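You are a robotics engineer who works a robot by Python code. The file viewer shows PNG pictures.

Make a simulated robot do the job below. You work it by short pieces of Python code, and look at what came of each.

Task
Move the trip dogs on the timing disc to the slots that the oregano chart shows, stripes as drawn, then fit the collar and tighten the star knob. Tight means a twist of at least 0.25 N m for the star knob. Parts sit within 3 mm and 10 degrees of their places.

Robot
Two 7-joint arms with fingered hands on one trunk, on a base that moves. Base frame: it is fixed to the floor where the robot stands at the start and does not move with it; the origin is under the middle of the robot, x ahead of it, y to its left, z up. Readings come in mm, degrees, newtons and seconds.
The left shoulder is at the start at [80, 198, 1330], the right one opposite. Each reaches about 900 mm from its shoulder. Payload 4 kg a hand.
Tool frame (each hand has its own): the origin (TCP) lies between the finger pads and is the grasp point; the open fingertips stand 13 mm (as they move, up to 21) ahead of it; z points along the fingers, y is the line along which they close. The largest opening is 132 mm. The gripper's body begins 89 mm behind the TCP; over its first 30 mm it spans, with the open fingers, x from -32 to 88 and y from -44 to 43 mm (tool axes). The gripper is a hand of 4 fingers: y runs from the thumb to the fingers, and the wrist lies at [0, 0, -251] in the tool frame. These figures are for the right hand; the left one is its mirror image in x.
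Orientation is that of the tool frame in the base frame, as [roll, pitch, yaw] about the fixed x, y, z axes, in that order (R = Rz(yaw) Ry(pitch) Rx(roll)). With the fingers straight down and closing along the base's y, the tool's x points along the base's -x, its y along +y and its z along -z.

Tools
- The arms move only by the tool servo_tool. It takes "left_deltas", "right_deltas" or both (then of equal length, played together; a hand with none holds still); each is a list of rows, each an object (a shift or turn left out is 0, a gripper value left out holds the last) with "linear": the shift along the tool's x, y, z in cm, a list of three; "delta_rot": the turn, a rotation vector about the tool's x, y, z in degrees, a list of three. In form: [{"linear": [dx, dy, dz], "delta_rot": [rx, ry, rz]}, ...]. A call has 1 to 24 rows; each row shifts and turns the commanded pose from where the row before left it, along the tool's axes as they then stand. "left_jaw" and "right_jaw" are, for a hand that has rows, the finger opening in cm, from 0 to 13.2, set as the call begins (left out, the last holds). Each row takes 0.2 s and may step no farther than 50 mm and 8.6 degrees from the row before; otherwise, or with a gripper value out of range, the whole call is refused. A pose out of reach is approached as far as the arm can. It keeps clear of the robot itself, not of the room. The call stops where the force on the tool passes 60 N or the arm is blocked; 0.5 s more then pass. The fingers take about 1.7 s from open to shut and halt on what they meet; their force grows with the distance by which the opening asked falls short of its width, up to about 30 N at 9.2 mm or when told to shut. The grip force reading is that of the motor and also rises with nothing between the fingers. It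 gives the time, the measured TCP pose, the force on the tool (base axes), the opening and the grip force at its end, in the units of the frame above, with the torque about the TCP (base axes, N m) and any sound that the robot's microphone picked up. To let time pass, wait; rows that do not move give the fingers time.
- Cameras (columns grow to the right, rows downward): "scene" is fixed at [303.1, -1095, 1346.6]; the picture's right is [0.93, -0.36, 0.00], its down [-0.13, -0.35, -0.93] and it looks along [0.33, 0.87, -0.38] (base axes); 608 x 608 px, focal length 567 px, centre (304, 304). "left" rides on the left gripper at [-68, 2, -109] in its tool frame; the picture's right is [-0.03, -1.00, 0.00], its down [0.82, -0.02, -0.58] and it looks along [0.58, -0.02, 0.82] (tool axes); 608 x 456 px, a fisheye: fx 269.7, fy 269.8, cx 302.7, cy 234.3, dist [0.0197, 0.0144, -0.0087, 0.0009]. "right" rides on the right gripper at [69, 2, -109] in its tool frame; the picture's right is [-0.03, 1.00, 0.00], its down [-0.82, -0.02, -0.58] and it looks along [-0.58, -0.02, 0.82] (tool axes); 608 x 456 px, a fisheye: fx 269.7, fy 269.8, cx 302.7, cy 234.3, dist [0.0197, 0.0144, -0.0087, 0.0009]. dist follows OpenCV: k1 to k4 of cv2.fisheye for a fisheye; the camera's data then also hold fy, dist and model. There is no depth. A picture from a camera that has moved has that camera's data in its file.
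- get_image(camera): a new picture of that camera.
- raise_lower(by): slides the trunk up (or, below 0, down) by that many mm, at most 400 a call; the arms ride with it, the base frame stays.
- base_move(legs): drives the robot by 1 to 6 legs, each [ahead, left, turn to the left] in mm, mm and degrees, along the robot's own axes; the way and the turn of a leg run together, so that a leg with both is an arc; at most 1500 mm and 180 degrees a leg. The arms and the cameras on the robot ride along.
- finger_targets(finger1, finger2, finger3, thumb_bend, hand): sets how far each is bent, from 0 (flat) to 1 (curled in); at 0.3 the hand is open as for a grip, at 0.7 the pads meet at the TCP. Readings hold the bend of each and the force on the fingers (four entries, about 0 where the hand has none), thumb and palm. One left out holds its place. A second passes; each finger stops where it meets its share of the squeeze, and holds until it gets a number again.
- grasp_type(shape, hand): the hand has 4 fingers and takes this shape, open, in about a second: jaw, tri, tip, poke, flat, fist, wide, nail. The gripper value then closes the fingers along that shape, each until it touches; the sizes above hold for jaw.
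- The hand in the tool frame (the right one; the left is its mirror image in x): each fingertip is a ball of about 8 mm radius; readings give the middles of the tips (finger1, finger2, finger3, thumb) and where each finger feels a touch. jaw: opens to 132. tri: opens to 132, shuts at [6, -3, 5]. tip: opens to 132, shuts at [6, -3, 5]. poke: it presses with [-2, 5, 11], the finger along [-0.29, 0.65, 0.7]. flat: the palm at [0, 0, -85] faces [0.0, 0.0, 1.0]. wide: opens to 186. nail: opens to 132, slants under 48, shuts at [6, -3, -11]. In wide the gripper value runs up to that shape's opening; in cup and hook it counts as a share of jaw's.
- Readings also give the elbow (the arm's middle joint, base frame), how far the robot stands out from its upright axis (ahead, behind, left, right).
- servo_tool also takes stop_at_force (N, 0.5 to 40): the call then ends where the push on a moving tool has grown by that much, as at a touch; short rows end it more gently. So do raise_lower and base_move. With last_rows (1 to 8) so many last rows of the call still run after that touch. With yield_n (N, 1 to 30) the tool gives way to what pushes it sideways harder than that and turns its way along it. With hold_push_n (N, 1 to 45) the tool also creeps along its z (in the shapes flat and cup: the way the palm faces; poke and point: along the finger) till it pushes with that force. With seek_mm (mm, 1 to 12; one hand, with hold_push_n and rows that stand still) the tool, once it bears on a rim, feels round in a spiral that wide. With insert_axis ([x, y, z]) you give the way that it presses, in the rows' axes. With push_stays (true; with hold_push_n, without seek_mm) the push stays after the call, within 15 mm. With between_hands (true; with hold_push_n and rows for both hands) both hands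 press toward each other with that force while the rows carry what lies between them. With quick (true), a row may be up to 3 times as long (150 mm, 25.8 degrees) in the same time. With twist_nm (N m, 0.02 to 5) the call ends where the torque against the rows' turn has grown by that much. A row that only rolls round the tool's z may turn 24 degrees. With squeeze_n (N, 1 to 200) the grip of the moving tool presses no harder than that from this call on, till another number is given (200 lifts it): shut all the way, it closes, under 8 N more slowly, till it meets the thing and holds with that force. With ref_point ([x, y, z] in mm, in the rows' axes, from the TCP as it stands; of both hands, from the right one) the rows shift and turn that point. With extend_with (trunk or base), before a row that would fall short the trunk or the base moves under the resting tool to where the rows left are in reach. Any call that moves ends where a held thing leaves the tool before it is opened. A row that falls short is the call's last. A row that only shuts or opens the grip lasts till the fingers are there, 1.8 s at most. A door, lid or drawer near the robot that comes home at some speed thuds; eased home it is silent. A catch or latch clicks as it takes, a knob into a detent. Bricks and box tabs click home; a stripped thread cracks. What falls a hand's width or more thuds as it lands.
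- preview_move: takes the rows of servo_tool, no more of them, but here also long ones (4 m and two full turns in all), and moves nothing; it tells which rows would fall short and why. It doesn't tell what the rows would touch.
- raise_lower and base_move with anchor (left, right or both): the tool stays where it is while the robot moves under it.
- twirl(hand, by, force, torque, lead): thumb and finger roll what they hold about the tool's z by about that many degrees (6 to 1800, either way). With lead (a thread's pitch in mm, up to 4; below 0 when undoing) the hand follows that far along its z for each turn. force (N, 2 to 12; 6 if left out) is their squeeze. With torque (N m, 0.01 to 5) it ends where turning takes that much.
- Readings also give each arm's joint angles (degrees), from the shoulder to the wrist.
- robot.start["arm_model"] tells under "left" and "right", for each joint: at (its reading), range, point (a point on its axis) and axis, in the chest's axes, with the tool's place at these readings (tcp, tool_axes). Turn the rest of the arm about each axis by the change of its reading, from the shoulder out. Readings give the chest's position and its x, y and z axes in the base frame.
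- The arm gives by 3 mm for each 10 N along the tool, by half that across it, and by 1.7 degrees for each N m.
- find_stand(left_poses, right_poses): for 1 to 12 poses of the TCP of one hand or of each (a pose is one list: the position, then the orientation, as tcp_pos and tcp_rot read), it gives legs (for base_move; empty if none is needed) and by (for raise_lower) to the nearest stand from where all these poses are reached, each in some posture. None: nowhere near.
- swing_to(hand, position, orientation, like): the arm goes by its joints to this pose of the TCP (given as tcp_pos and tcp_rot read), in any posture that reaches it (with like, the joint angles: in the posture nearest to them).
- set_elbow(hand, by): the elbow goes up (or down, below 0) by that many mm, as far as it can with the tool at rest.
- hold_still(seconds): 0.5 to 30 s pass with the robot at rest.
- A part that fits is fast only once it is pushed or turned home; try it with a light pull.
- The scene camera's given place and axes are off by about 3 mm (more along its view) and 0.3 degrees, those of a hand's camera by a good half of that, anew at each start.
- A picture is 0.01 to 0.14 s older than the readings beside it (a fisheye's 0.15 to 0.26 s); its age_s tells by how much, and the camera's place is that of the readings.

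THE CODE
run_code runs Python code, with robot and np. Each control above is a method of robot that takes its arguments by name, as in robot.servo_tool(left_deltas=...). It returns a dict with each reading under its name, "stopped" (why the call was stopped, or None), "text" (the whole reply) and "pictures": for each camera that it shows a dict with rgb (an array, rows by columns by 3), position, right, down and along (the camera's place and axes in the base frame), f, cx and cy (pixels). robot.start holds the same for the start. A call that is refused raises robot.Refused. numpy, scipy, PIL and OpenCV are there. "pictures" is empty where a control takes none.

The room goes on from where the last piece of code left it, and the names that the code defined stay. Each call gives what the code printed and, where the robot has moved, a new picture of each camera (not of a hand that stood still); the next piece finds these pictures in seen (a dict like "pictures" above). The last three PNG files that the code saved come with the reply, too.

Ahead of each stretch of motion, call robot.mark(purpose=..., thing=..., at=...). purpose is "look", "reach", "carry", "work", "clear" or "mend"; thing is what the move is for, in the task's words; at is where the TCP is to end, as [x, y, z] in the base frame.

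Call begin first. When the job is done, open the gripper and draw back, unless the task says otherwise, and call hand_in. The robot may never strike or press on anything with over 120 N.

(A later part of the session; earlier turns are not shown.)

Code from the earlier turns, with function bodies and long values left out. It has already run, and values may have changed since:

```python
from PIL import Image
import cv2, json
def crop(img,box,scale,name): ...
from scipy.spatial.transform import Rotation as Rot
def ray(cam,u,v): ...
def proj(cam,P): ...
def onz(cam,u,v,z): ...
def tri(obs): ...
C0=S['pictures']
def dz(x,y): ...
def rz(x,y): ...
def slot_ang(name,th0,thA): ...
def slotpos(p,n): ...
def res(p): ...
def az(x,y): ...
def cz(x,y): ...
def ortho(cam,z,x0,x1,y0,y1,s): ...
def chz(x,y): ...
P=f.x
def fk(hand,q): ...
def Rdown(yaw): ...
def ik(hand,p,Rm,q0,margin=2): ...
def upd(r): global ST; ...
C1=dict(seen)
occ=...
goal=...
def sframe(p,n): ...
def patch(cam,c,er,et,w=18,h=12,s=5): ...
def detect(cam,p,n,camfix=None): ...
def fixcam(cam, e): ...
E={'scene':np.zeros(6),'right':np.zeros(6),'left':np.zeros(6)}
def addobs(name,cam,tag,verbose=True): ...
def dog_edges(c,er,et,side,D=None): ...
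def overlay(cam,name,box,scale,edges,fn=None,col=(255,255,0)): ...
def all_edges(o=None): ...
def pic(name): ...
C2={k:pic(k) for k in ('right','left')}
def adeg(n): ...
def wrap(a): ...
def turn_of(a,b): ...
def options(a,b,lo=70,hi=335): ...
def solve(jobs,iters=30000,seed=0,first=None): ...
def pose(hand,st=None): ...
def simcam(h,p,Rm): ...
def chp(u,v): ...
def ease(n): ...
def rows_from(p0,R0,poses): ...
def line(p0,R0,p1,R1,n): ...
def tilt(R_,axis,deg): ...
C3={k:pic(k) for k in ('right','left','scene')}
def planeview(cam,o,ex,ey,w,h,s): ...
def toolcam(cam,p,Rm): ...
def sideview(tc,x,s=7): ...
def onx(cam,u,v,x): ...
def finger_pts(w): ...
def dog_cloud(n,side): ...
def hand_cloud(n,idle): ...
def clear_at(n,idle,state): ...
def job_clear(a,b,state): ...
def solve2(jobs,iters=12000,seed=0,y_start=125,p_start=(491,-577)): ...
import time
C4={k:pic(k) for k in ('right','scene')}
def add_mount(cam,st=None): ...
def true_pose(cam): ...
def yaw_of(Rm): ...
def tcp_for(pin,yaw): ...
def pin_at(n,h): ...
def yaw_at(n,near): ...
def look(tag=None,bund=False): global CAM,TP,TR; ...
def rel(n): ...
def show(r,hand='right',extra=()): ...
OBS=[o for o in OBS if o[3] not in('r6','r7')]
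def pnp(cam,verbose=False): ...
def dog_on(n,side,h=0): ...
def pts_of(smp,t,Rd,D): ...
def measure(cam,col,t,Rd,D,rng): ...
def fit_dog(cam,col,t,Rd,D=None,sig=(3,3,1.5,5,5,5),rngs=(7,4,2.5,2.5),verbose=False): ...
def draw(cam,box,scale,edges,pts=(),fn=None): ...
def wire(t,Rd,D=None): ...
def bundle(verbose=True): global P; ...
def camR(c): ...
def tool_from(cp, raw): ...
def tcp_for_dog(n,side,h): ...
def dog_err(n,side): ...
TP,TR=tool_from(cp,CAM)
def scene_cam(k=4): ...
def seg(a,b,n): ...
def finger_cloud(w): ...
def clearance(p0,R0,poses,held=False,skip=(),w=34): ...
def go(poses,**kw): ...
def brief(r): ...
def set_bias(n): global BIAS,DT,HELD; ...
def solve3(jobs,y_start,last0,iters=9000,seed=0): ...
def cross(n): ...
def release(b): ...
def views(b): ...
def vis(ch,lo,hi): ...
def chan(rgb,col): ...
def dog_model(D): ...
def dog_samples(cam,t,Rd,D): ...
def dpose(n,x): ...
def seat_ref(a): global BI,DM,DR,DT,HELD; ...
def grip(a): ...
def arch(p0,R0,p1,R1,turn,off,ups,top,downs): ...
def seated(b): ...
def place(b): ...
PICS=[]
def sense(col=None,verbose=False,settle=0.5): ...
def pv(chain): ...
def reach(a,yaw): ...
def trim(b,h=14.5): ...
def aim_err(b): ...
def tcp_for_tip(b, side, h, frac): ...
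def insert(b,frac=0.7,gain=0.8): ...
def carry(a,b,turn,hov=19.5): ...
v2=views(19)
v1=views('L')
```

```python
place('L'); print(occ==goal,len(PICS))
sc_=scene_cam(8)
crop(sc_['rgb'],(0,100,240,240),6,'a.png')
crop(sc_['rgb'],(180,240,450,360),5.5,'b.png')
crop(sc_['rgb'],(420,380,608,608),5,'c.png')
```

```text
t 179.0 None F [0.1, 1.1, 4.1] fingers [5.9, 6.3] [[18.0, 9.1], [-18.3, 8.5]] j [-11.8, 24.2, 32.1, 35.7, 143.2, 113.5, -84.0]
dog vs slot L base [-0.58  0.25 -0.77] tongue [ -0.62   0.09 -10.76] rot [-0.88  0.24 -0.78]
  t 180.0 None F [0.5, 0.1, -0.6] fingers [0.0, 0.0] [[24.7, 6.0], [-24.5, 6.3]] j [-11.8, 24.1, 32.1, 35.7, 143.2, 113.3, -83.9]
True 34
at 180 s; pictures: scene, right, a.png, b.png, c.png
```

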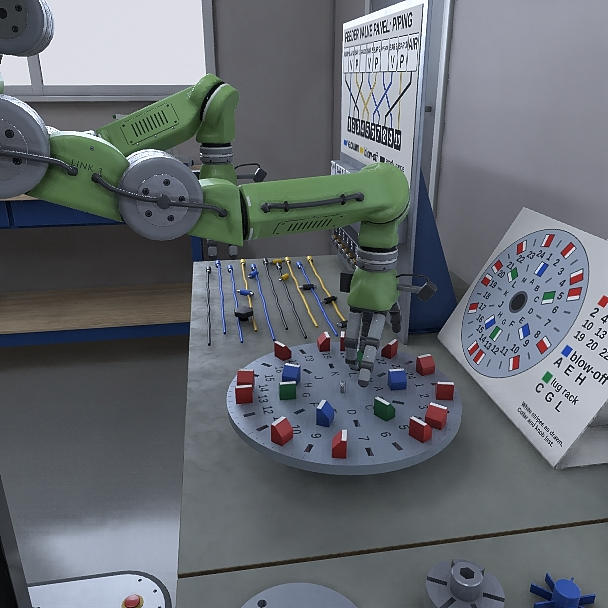

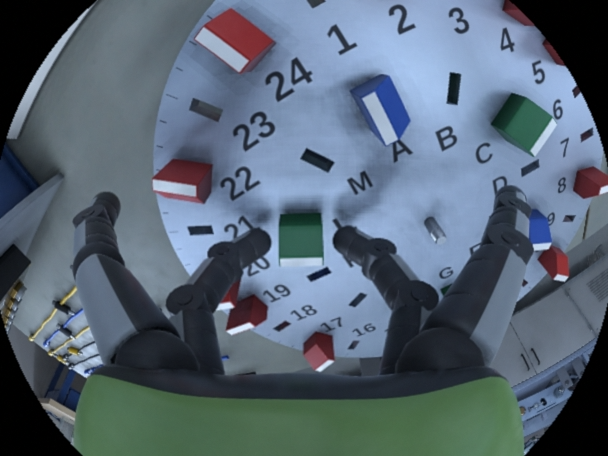

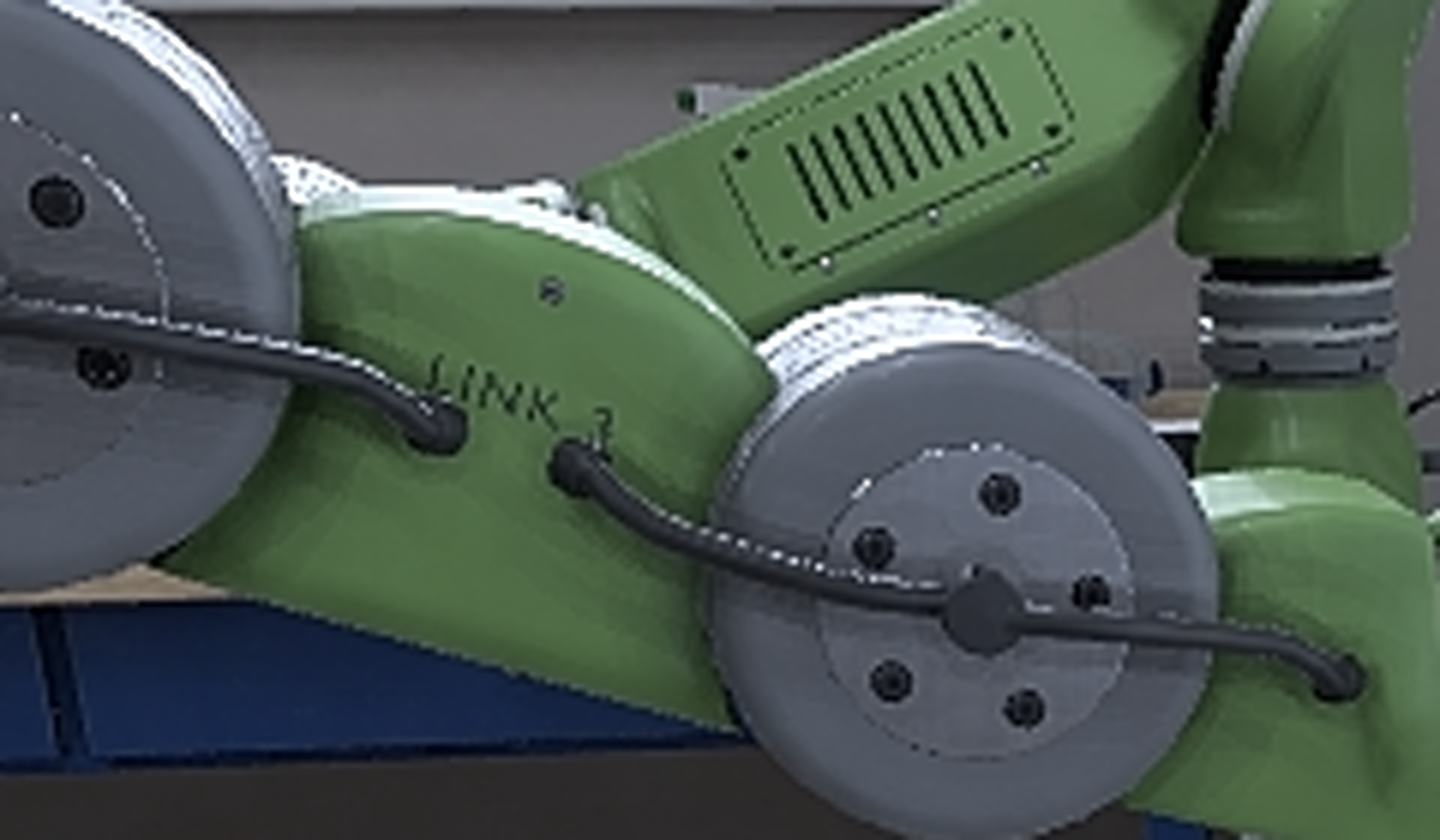

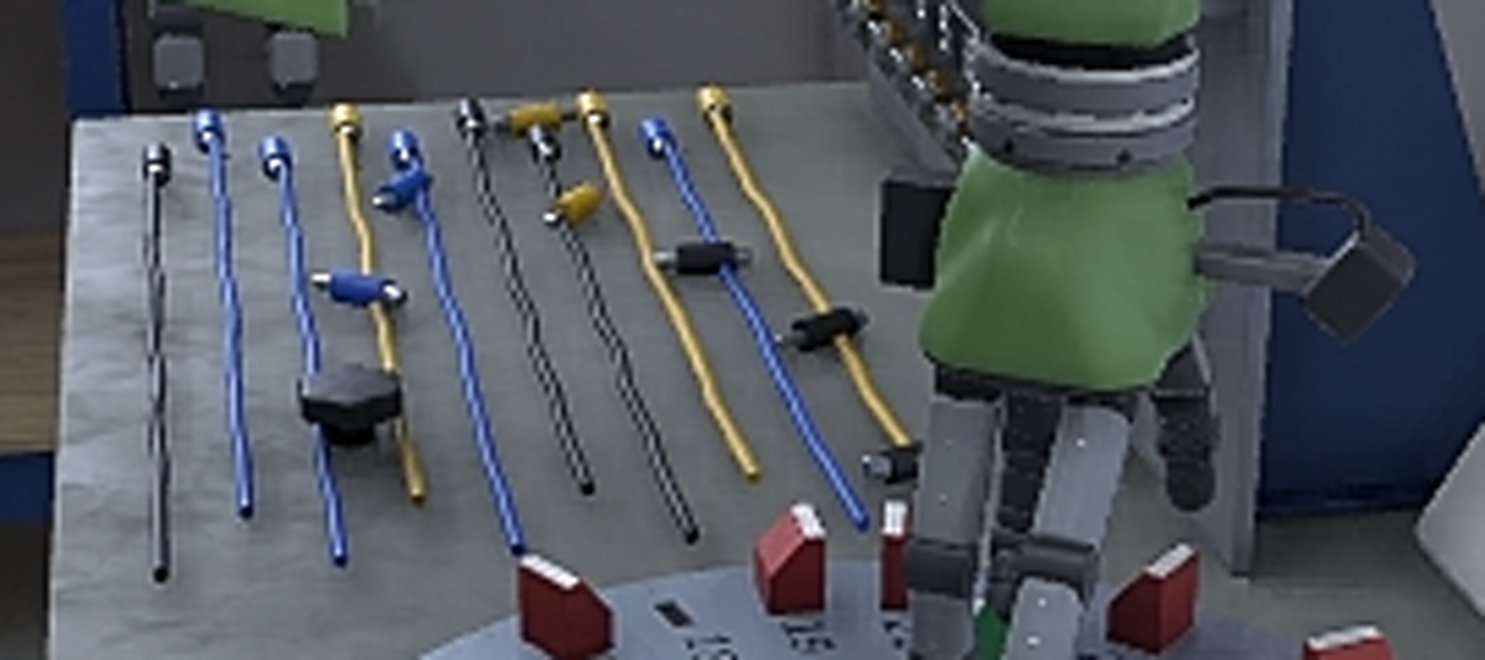

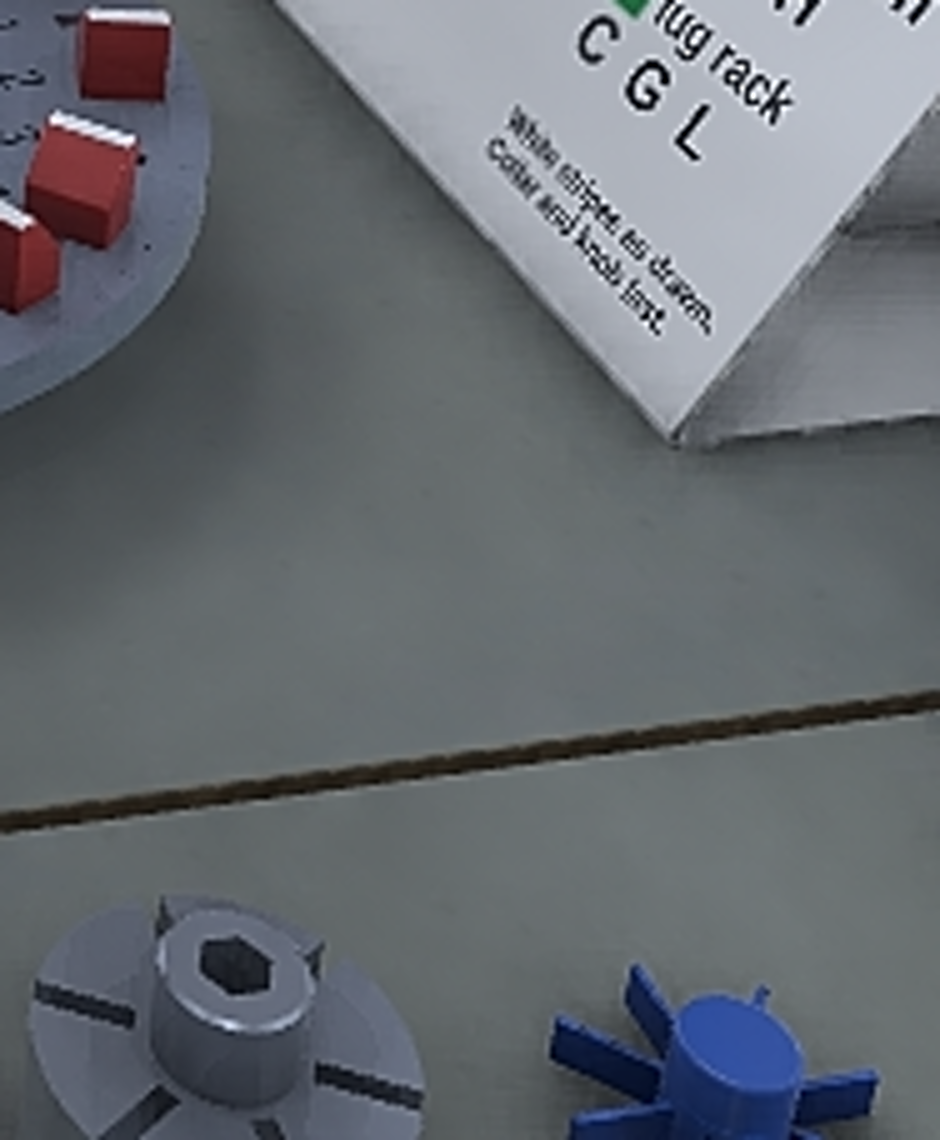

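```python
A=np.array([c['rgb'] for c in PICS]).astype(float); g=A.mean(3)
dark=(np.percentile(g,70,axis=0)<85)|(g.std(0)<14)
hm=cv2.morphologyEx(dark.astype(np.uint8),cv2.MORPH_OPEN,np.ones((3,3),np.uint8)); hm=cv2.dilate(hm,np.ones((13,13),np.uint8))>0
hm[370:,75:530]=True; hm[205:260,270:335]=True
xs=np.arange(1300,250,-1.5); ys=np.arange(650,-1500,-1.5); X,Y=np.meshgrid(xs,ys,indexing='ij'); G=np.stack([X,Y,np.full_like(X,852)],-1)
best=np.full(X.shape,1e9); mos=np.zeros(X.shape+(3,),np.uint8)
def addcam(c,mask,pen=1):
    uv=proj(c,G); h,w=c['rgb'].shape[:2]; d=G-c['position']
    ok=(uv[...,0]>2)&(uv[...,0]<w-3)&(uv[...,1]>2)&(uv[...,1]<h-3)&(d@c['along']>0)
    if c.get('model'): ok&=np.hypot(uv[...,0]-303,uv[...,1]-234)<298
    if mask is not None: ok&=~mask[np.clip(uv[...,1].astype(int),0,h-1),np.clip(uv[...,0].astype(int),0,w-1)]
    for z in(903,915,935):
        q=c['position']+d*((z-c['position'][2])/d[...,2])[...,None]; ok&=np.hypot(q[...,0]-P[0],q[...,1]-P[1])>(172 if z<930 else 160)
    r=np.linalg.norm(d,axis=-1); sc=pen*r*r/(-d[...,2])/c['f']; m=ok&(sc<best); best[m]=sc[m]
    mos[m]=cv2.remap(c['rgb'],uv[...,0].astype(np.float32),uv[...,1].astype(np.float32),cv2.INTER_LINEAR)[m]
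for c in PICS: addcam(c,hm)
om=np.zeros((456,608),bool); om[165:,100:210]=True; om[160:,395:505]=True; om[365:,70:535]=True
for c in (C0['right'],C2['right']): addcam(fixcam(c,E['right']),om)
om2=om.copy(); om2[155:280,200:400]=True; addcam(fixcam(C4['right'],E['right']),om2)
ol=np.zeros((456,608),bool); ol[160:,85:210]=True; ol[165:,405:505]=True; ol[375:,60:535]=True
for c in (C0['left'],C2['left'],C3['left']): addcam(fixcam(c,E['left']),ol)
Image.fromarray(mos).save('a.png')
```

```text
at 180 s; pictures: a.png
```

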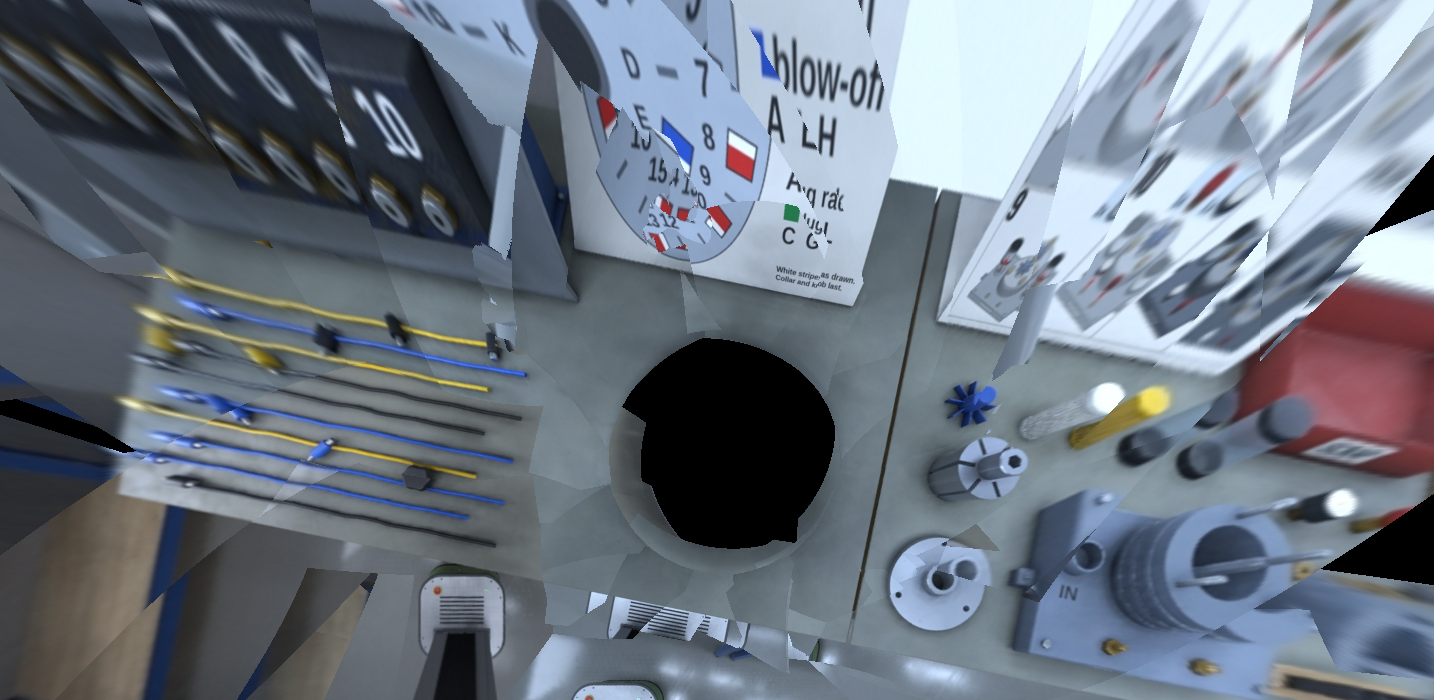

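```python
def cr(img,box,s,flip=False):
    x0,y0,x1,y1=box; c=cv2.resize(img[y0:y1,x0:x1],None,fx=s,fy=s,interpolation=cv2.INTER_CUBIC)
    return c[::-1,::-1].copy() if flip else c
r5=[o[1] for o in OBS if o[3]=='r5'][0]
Image.fromarray(np.hstack([cr(C4['right']['rgb'],(0,240,130,440),5,True),cr(r5['rgb'],(0,210,140,410),5,True)])).save('a.png')
Image.fromarray(np.vstack([cr(C1['scene']['rgb'],(0,100,230,220),6),cr(C3['scene']['rgb'],(0,100,230,220),6)])).save('b.png')
print([(i,c['position'].round().tolist(),round(float(np.degrees(np.arctan2(c['along'][1],c['along'][0]))))) for i,c in enumerate(PICS)])
```

```text
[(0, [688.0, -279.0, 1048.0], -58), (1, [599.0, -263.0, 1067.0], -28), (2, [727.0, -305.0, 1049.0], -73), (3, [688.0, -280.0, 1067.0], -57), (4, [665.0, -326.0, 1049.0], -73), (5, [554.0, -538.0, 1069.0], 18), (6, [534.0, -582.0, 1050.0], 2), (7, [617.0, -603.0, 1068.0], 32), (8, [663.0, -595.0, 1049.0], 47), (9, [700.0, -576.0, 1069.0], 62), (10, [735.0, -550.0, 1048.0], 77), (11, [759.0, -514.0, 1068.0], 92), (12, [758.0, -518.0, 1097.0], 91), (13, [450.0, -492.0, 1050.0], 78), (14, [510.0, -563.0, 1099.0], 107), (15, [539.0, -588.0, 1074.0], 123), (16, [540.0, -593.0, 1047.0], 124), (17, [494.0, -584.0, 1079.0], 123), (18, [502.0, -565.0, 1048.0], 107), (19, [449.0, -493.0, 1067.0], 77), (20, [442.0, -403.0, 1050.0], 47), (21, [439.0, -449.0, 1068.0], 62), (22, [491.0, -445.0, 1047.0], 47), (23, [552.0, -331.0, 1068.0], -103), (24, [510.0, -377.0, 1049.0], -73), (25, [488.0, -446.0, 1067.0], 47), (26, [458.0, -361.0, 1046.0], 33), (27, [481.0, -324.0, 1066.0], 18), (28, [518.0, -293.0, 1049.0], 2), (29, [556.0, -272.0, 1067.0], -13), (30, [543.0, -337.0, 1048.0], -12), (31, [673.0, -538.0, 1068.0], 78), (32, [614.0, -554.0, 1052.0], 47), (33, [730.0, -434.0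, 1068.0], 137)]
at 180 s; pictures: a.png, b.png
```

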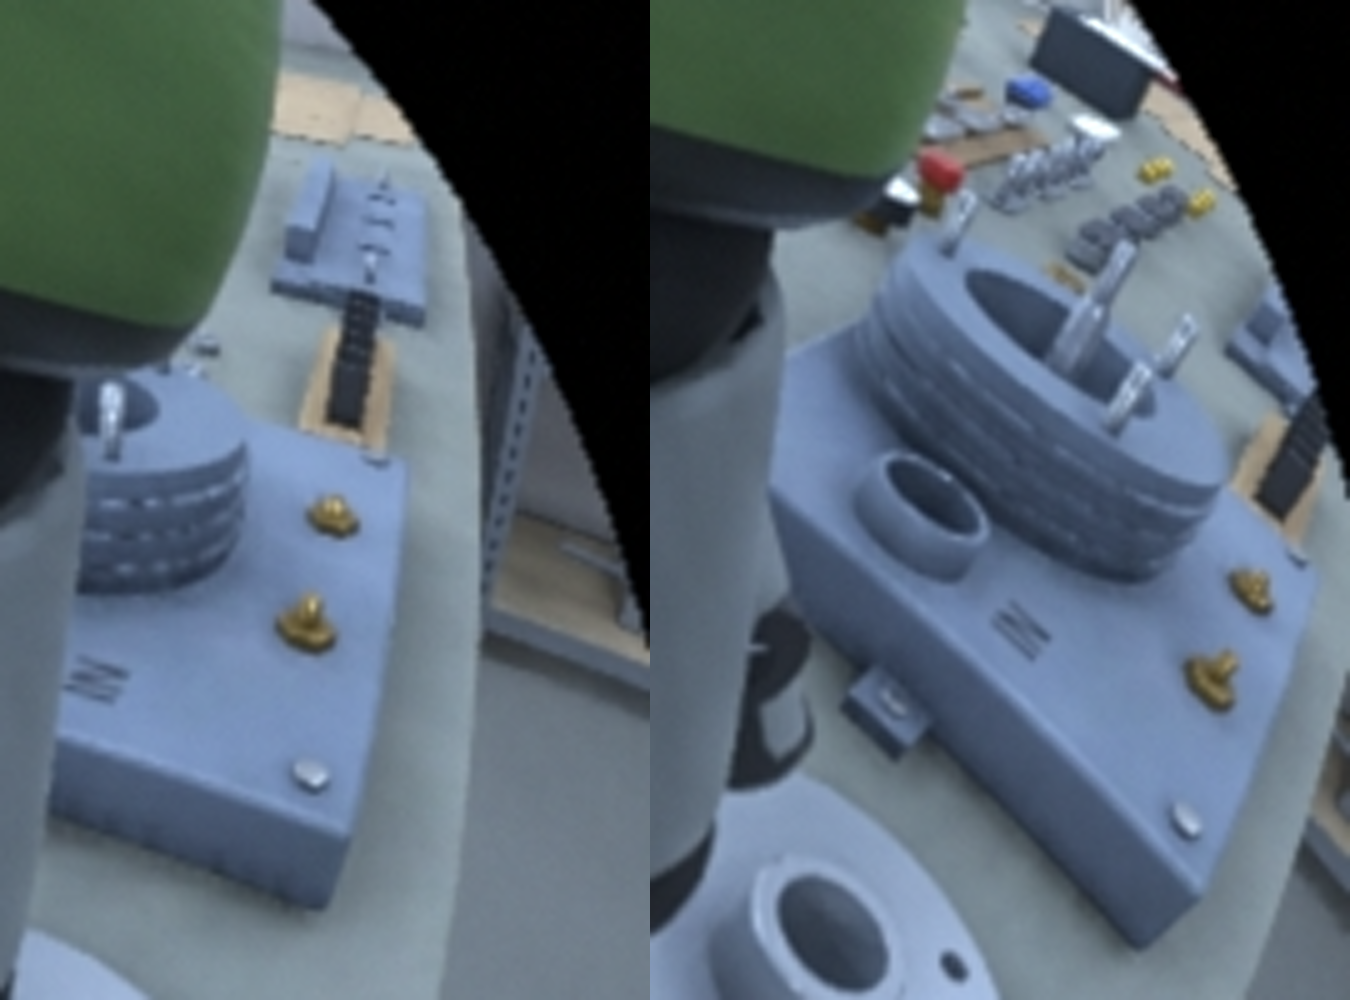

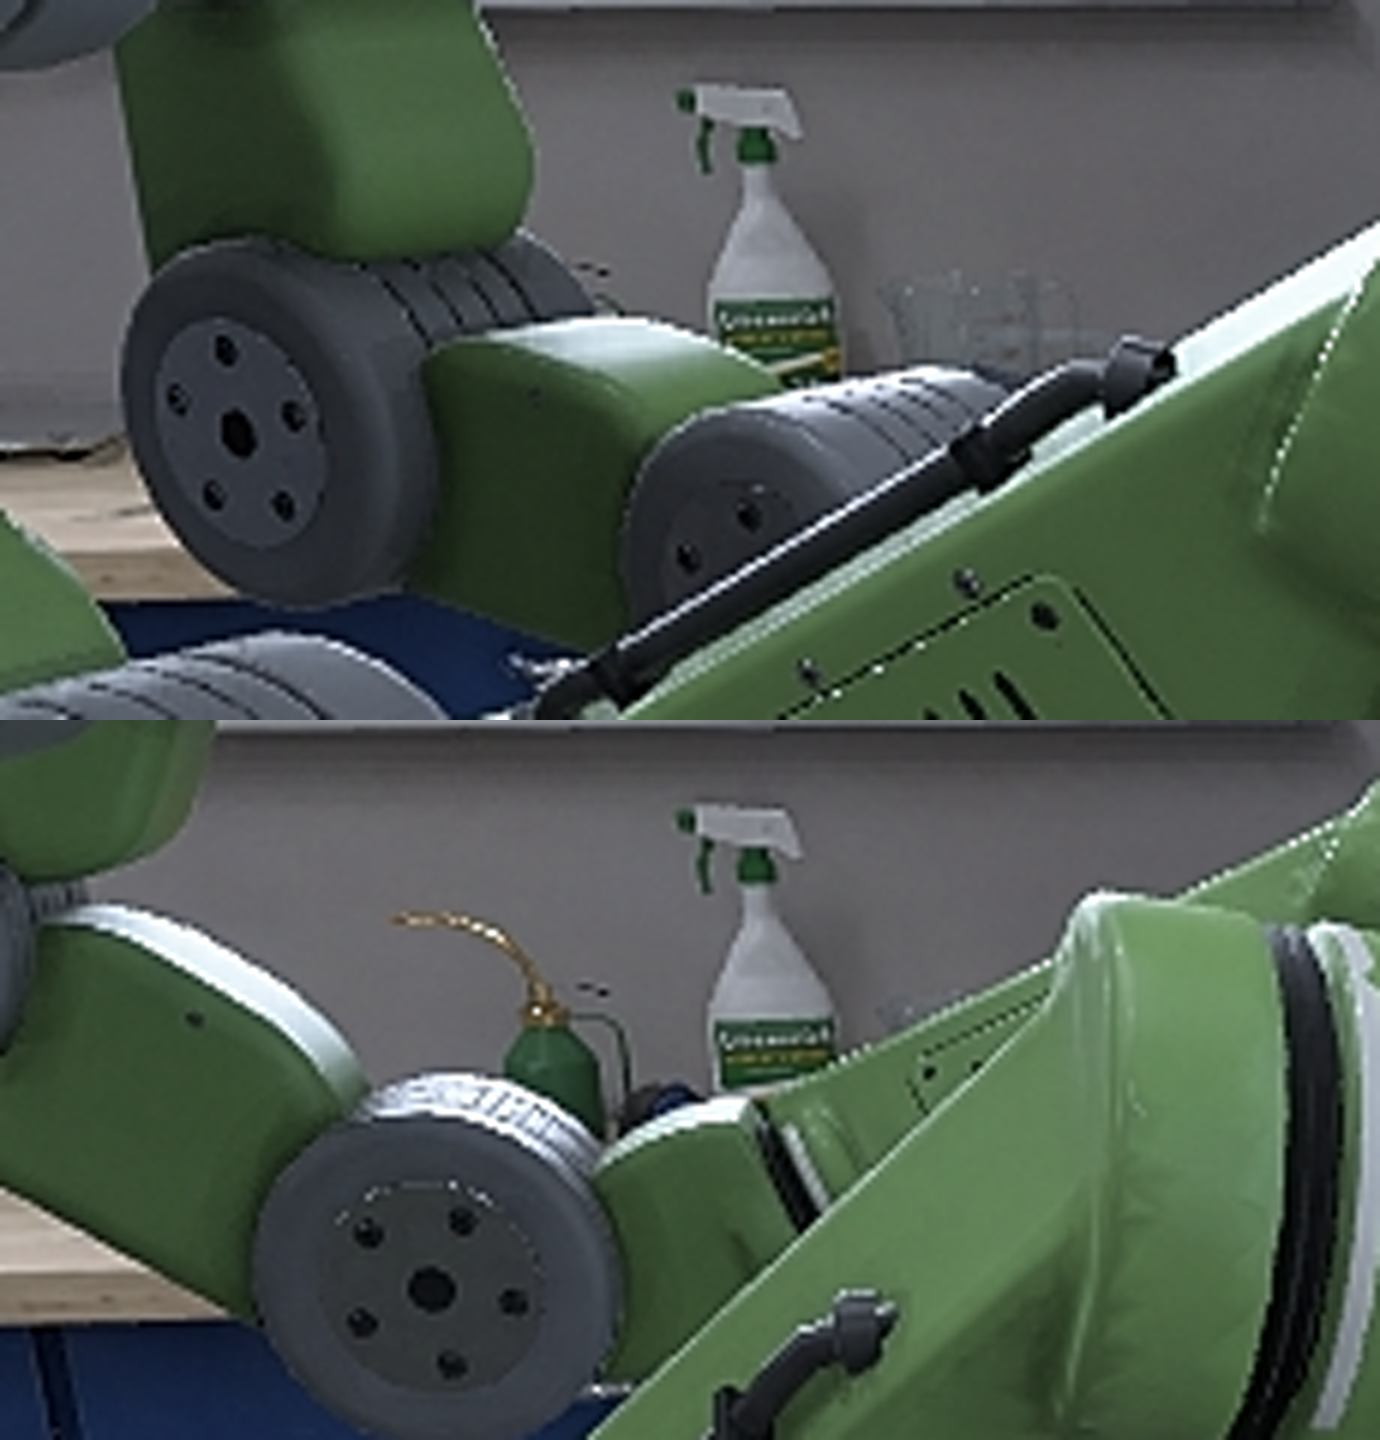

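```python
Image.fromarray(np.hstack([cr(PICS[1]['rgb'],(0,230,130,440),5,True),cr(PICS[3]['rgb'],(0,230,130,440),5,True)])).save('a.png')
Image.fromarray(np.hstack([cr(PICS[23]['rgb'],(470,230,608,440),5,True),cr(PICS[24]['rgb'],(0,230,130,440),5,True)])).save('b.png')
Image.fromarray(np.vstack([cr(PICS[23]['rgb'],(150,280,450,385),5,True),cr(PICS[24]['rgb'],(150,280,450,385),5,True)])).save('c.png')
```

```text
at 180 s; pictures: a.png, b.png, c.png
```

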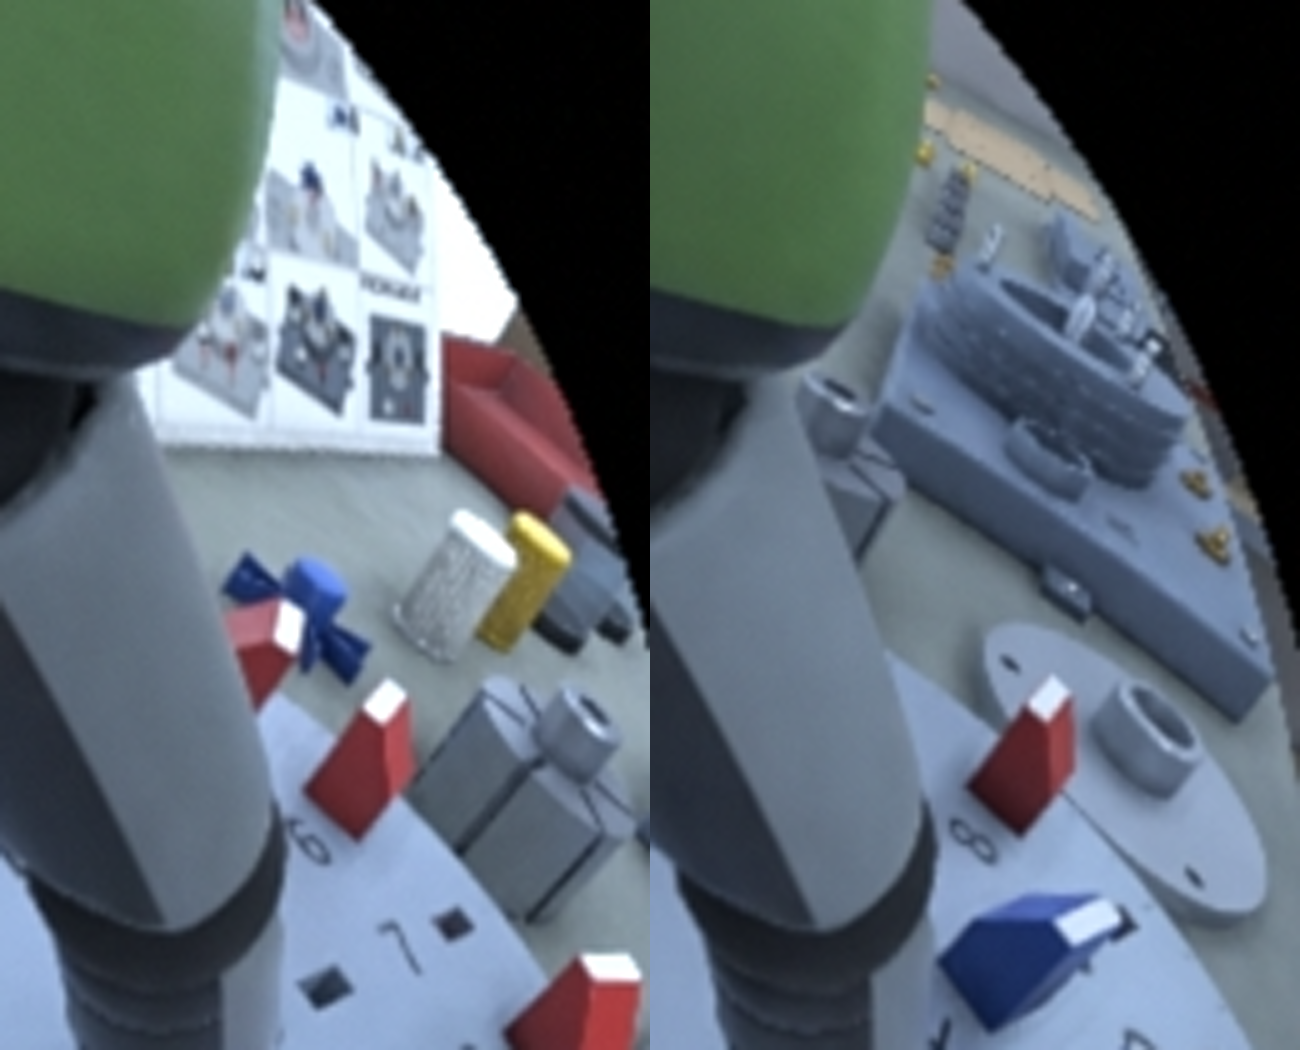

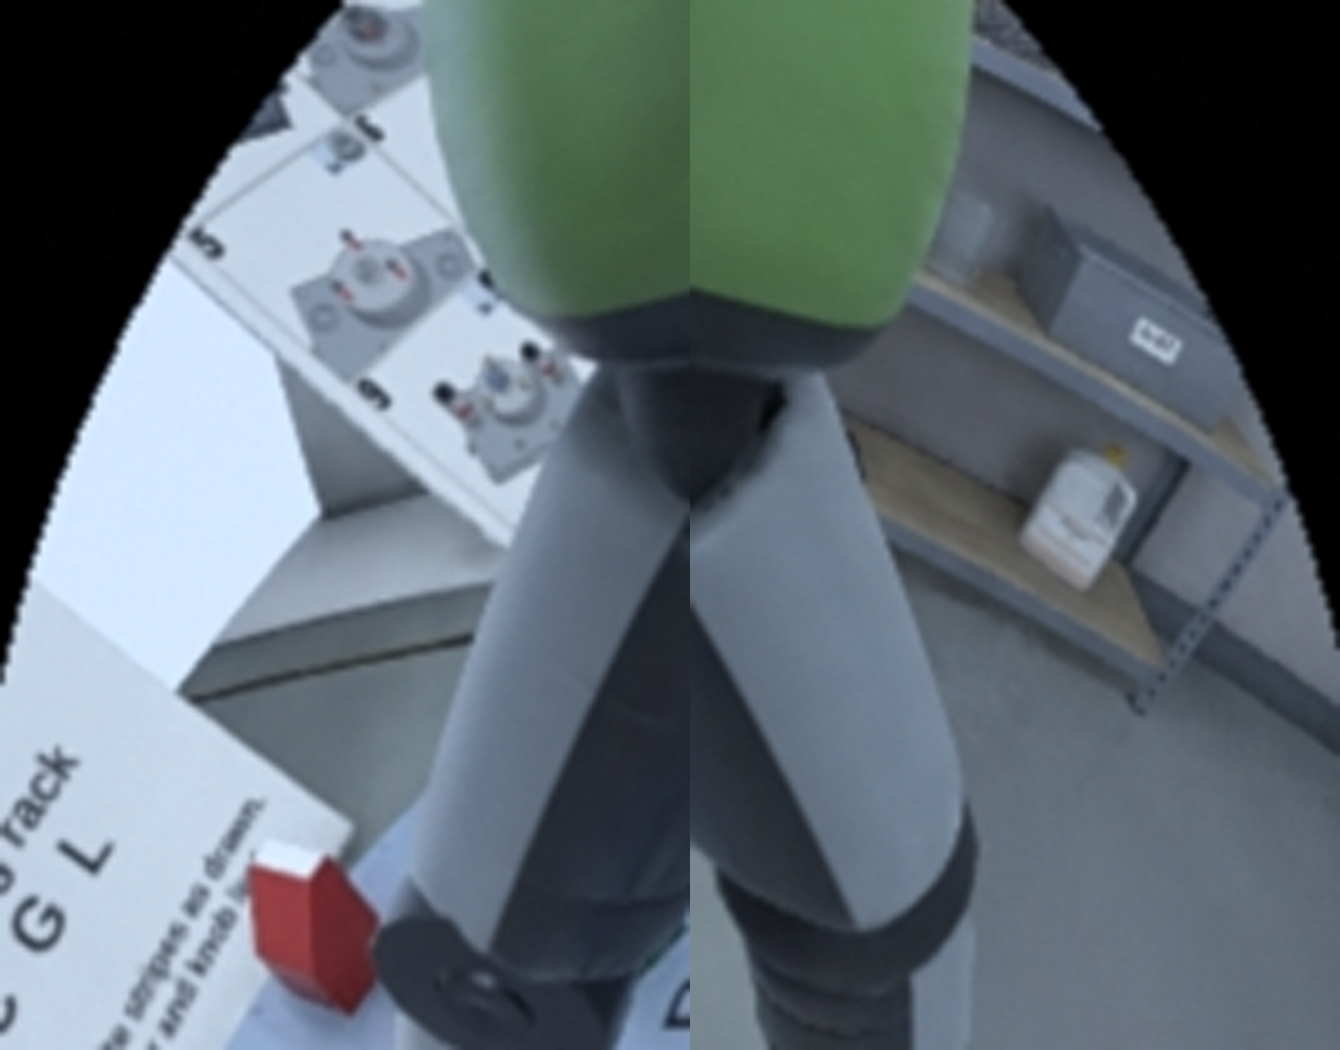

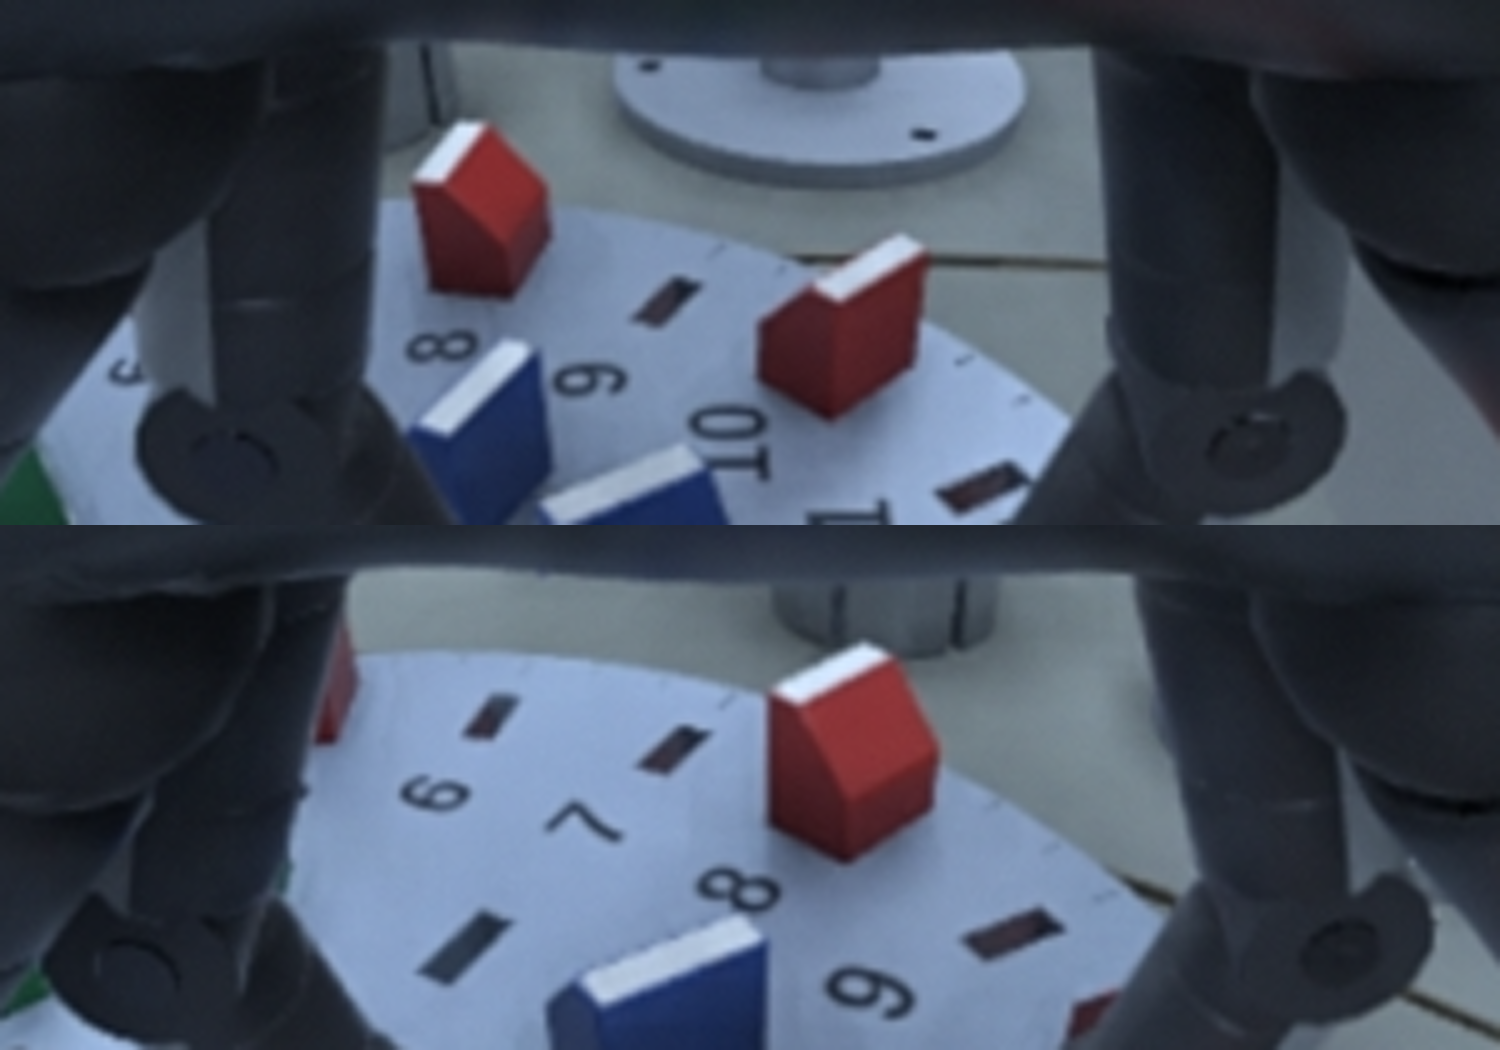

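```python
def Rlook(az,t): # fingers toward azimuth az, t degrees from straight down, camera on top
    return Rdown(az)@Rot.from_euler('y',t,degrees=True).as_matrix()
RLk=Rlook(288,58); print(RLk[:,2],RLk[:,0])
pLk=np.array([570,-1010,1190.])
pu=TP+[0,0,45]
poses=[(TP+[0,0,9],TR),(TP+[0,0,26],TR),(pu,TR)]
rv=Rot.from_matrix(TR.T@RLk).as_rotvec(); N=19
for s in ease(N):
    p=pu+(pLk-pu)*s; p[2]=pu[2]+(pLk[2]-pu[2])*(1-(1-s)**1.8); poses.append((p,TR@Rot.from_rotvec(rv*s).as_matrix()))
print(max(np.linalg.norm(r['linear']) for r in rows_from(TP,TR,poses)),clearance(TP,TR,poses))
print(robot.preview_move(right_deltas=rows_from(TP,TR,poses))['text'])
c=simcam('right',pLk,RLk); print(c['position'],[proj(c,q).round().tolist() for q in([400,-1200,850],[600,-1300,850],[200,-1900,850],[700,-2000,850],[850,-1300,850])])
```

```text
[ 0.3 -0.8 -0.5] [ 0.2 -0.5  0.8]
4.013934666759844 (3.7, 99.0)
every row is in reach
right fingertips at the last pose, as now bent (base frame): [[470.0, -1039.0, 1213.0], [545.0, -1013.0, 1172.0], [591.0, -998.0, 1172.0], [663.0, -980.0, 1212.0]]
[ 551.6 -954.6 1305.5] [[421.0, 235.0], [334.0, 167.0], [479.0, 75.0], [350.0, 27.0], [228.0, 145.0]]
at 180 s; pictures: scene
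```

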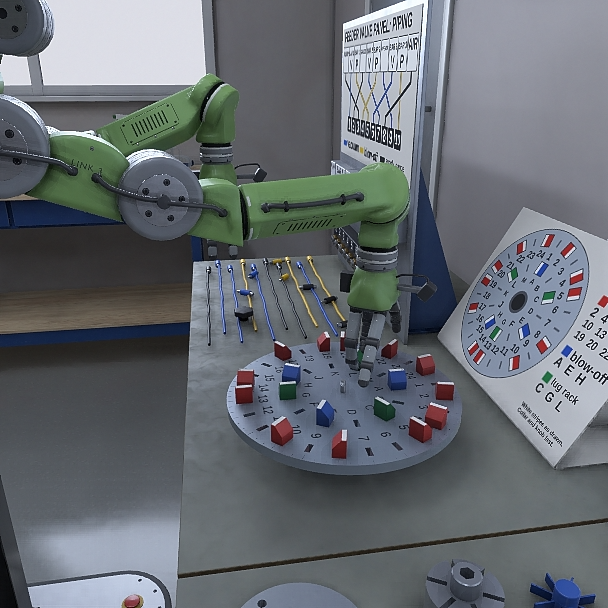

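```python
RLk=Rlook(282,66); pLk=np.array([560,-1020,1210.])
poses=[(TP+[0,0,9],TR),(TP+[0,0,26],TR),(pu,TR)]
rv=Rot.from_matrix(TR.T@RLk).as_rotvec()
for s in ease(20):
    p=pu+(pLk-pu)*s; p[2]=pu[2]+(pLk[2]-pu[2])*(1-(1-s)**1.8); poses.append((p,TR@Rot.from_rotvec(rv*s).as_matrix()))
robot.mark(purpose='look',thing='collar',at=pLk.tolist())
r1=go(poses); show(r1)
time.sleep(0.6); LK=fixcam(pic('right'),E['right']); sc_=scene_cam(4)
Image.fromarray(cr(LK['rgb'],(0,0,608,400),2.6)).save('a.png')
Image.fromarray(cr(sc_['rgb'],(0,0,608,608),2)).save('b.png')
```

```text
t 185.8; stopped None; tcp_pos [562.2, -1019.6, 1209.9]; tcp_rot [-180.0, -65.7, -78.0]; force [-0.3, 0.1, 0.1]; ft_torque [0.02, 0.0, -0.02]; width 187.0; grasp_force 0.0; joint angles [36.5, 27.3, 35.3, 49.8, 128.2, 64.7, -72.6]
at 186 s; pictures: scene, right, a.png, b.png
```

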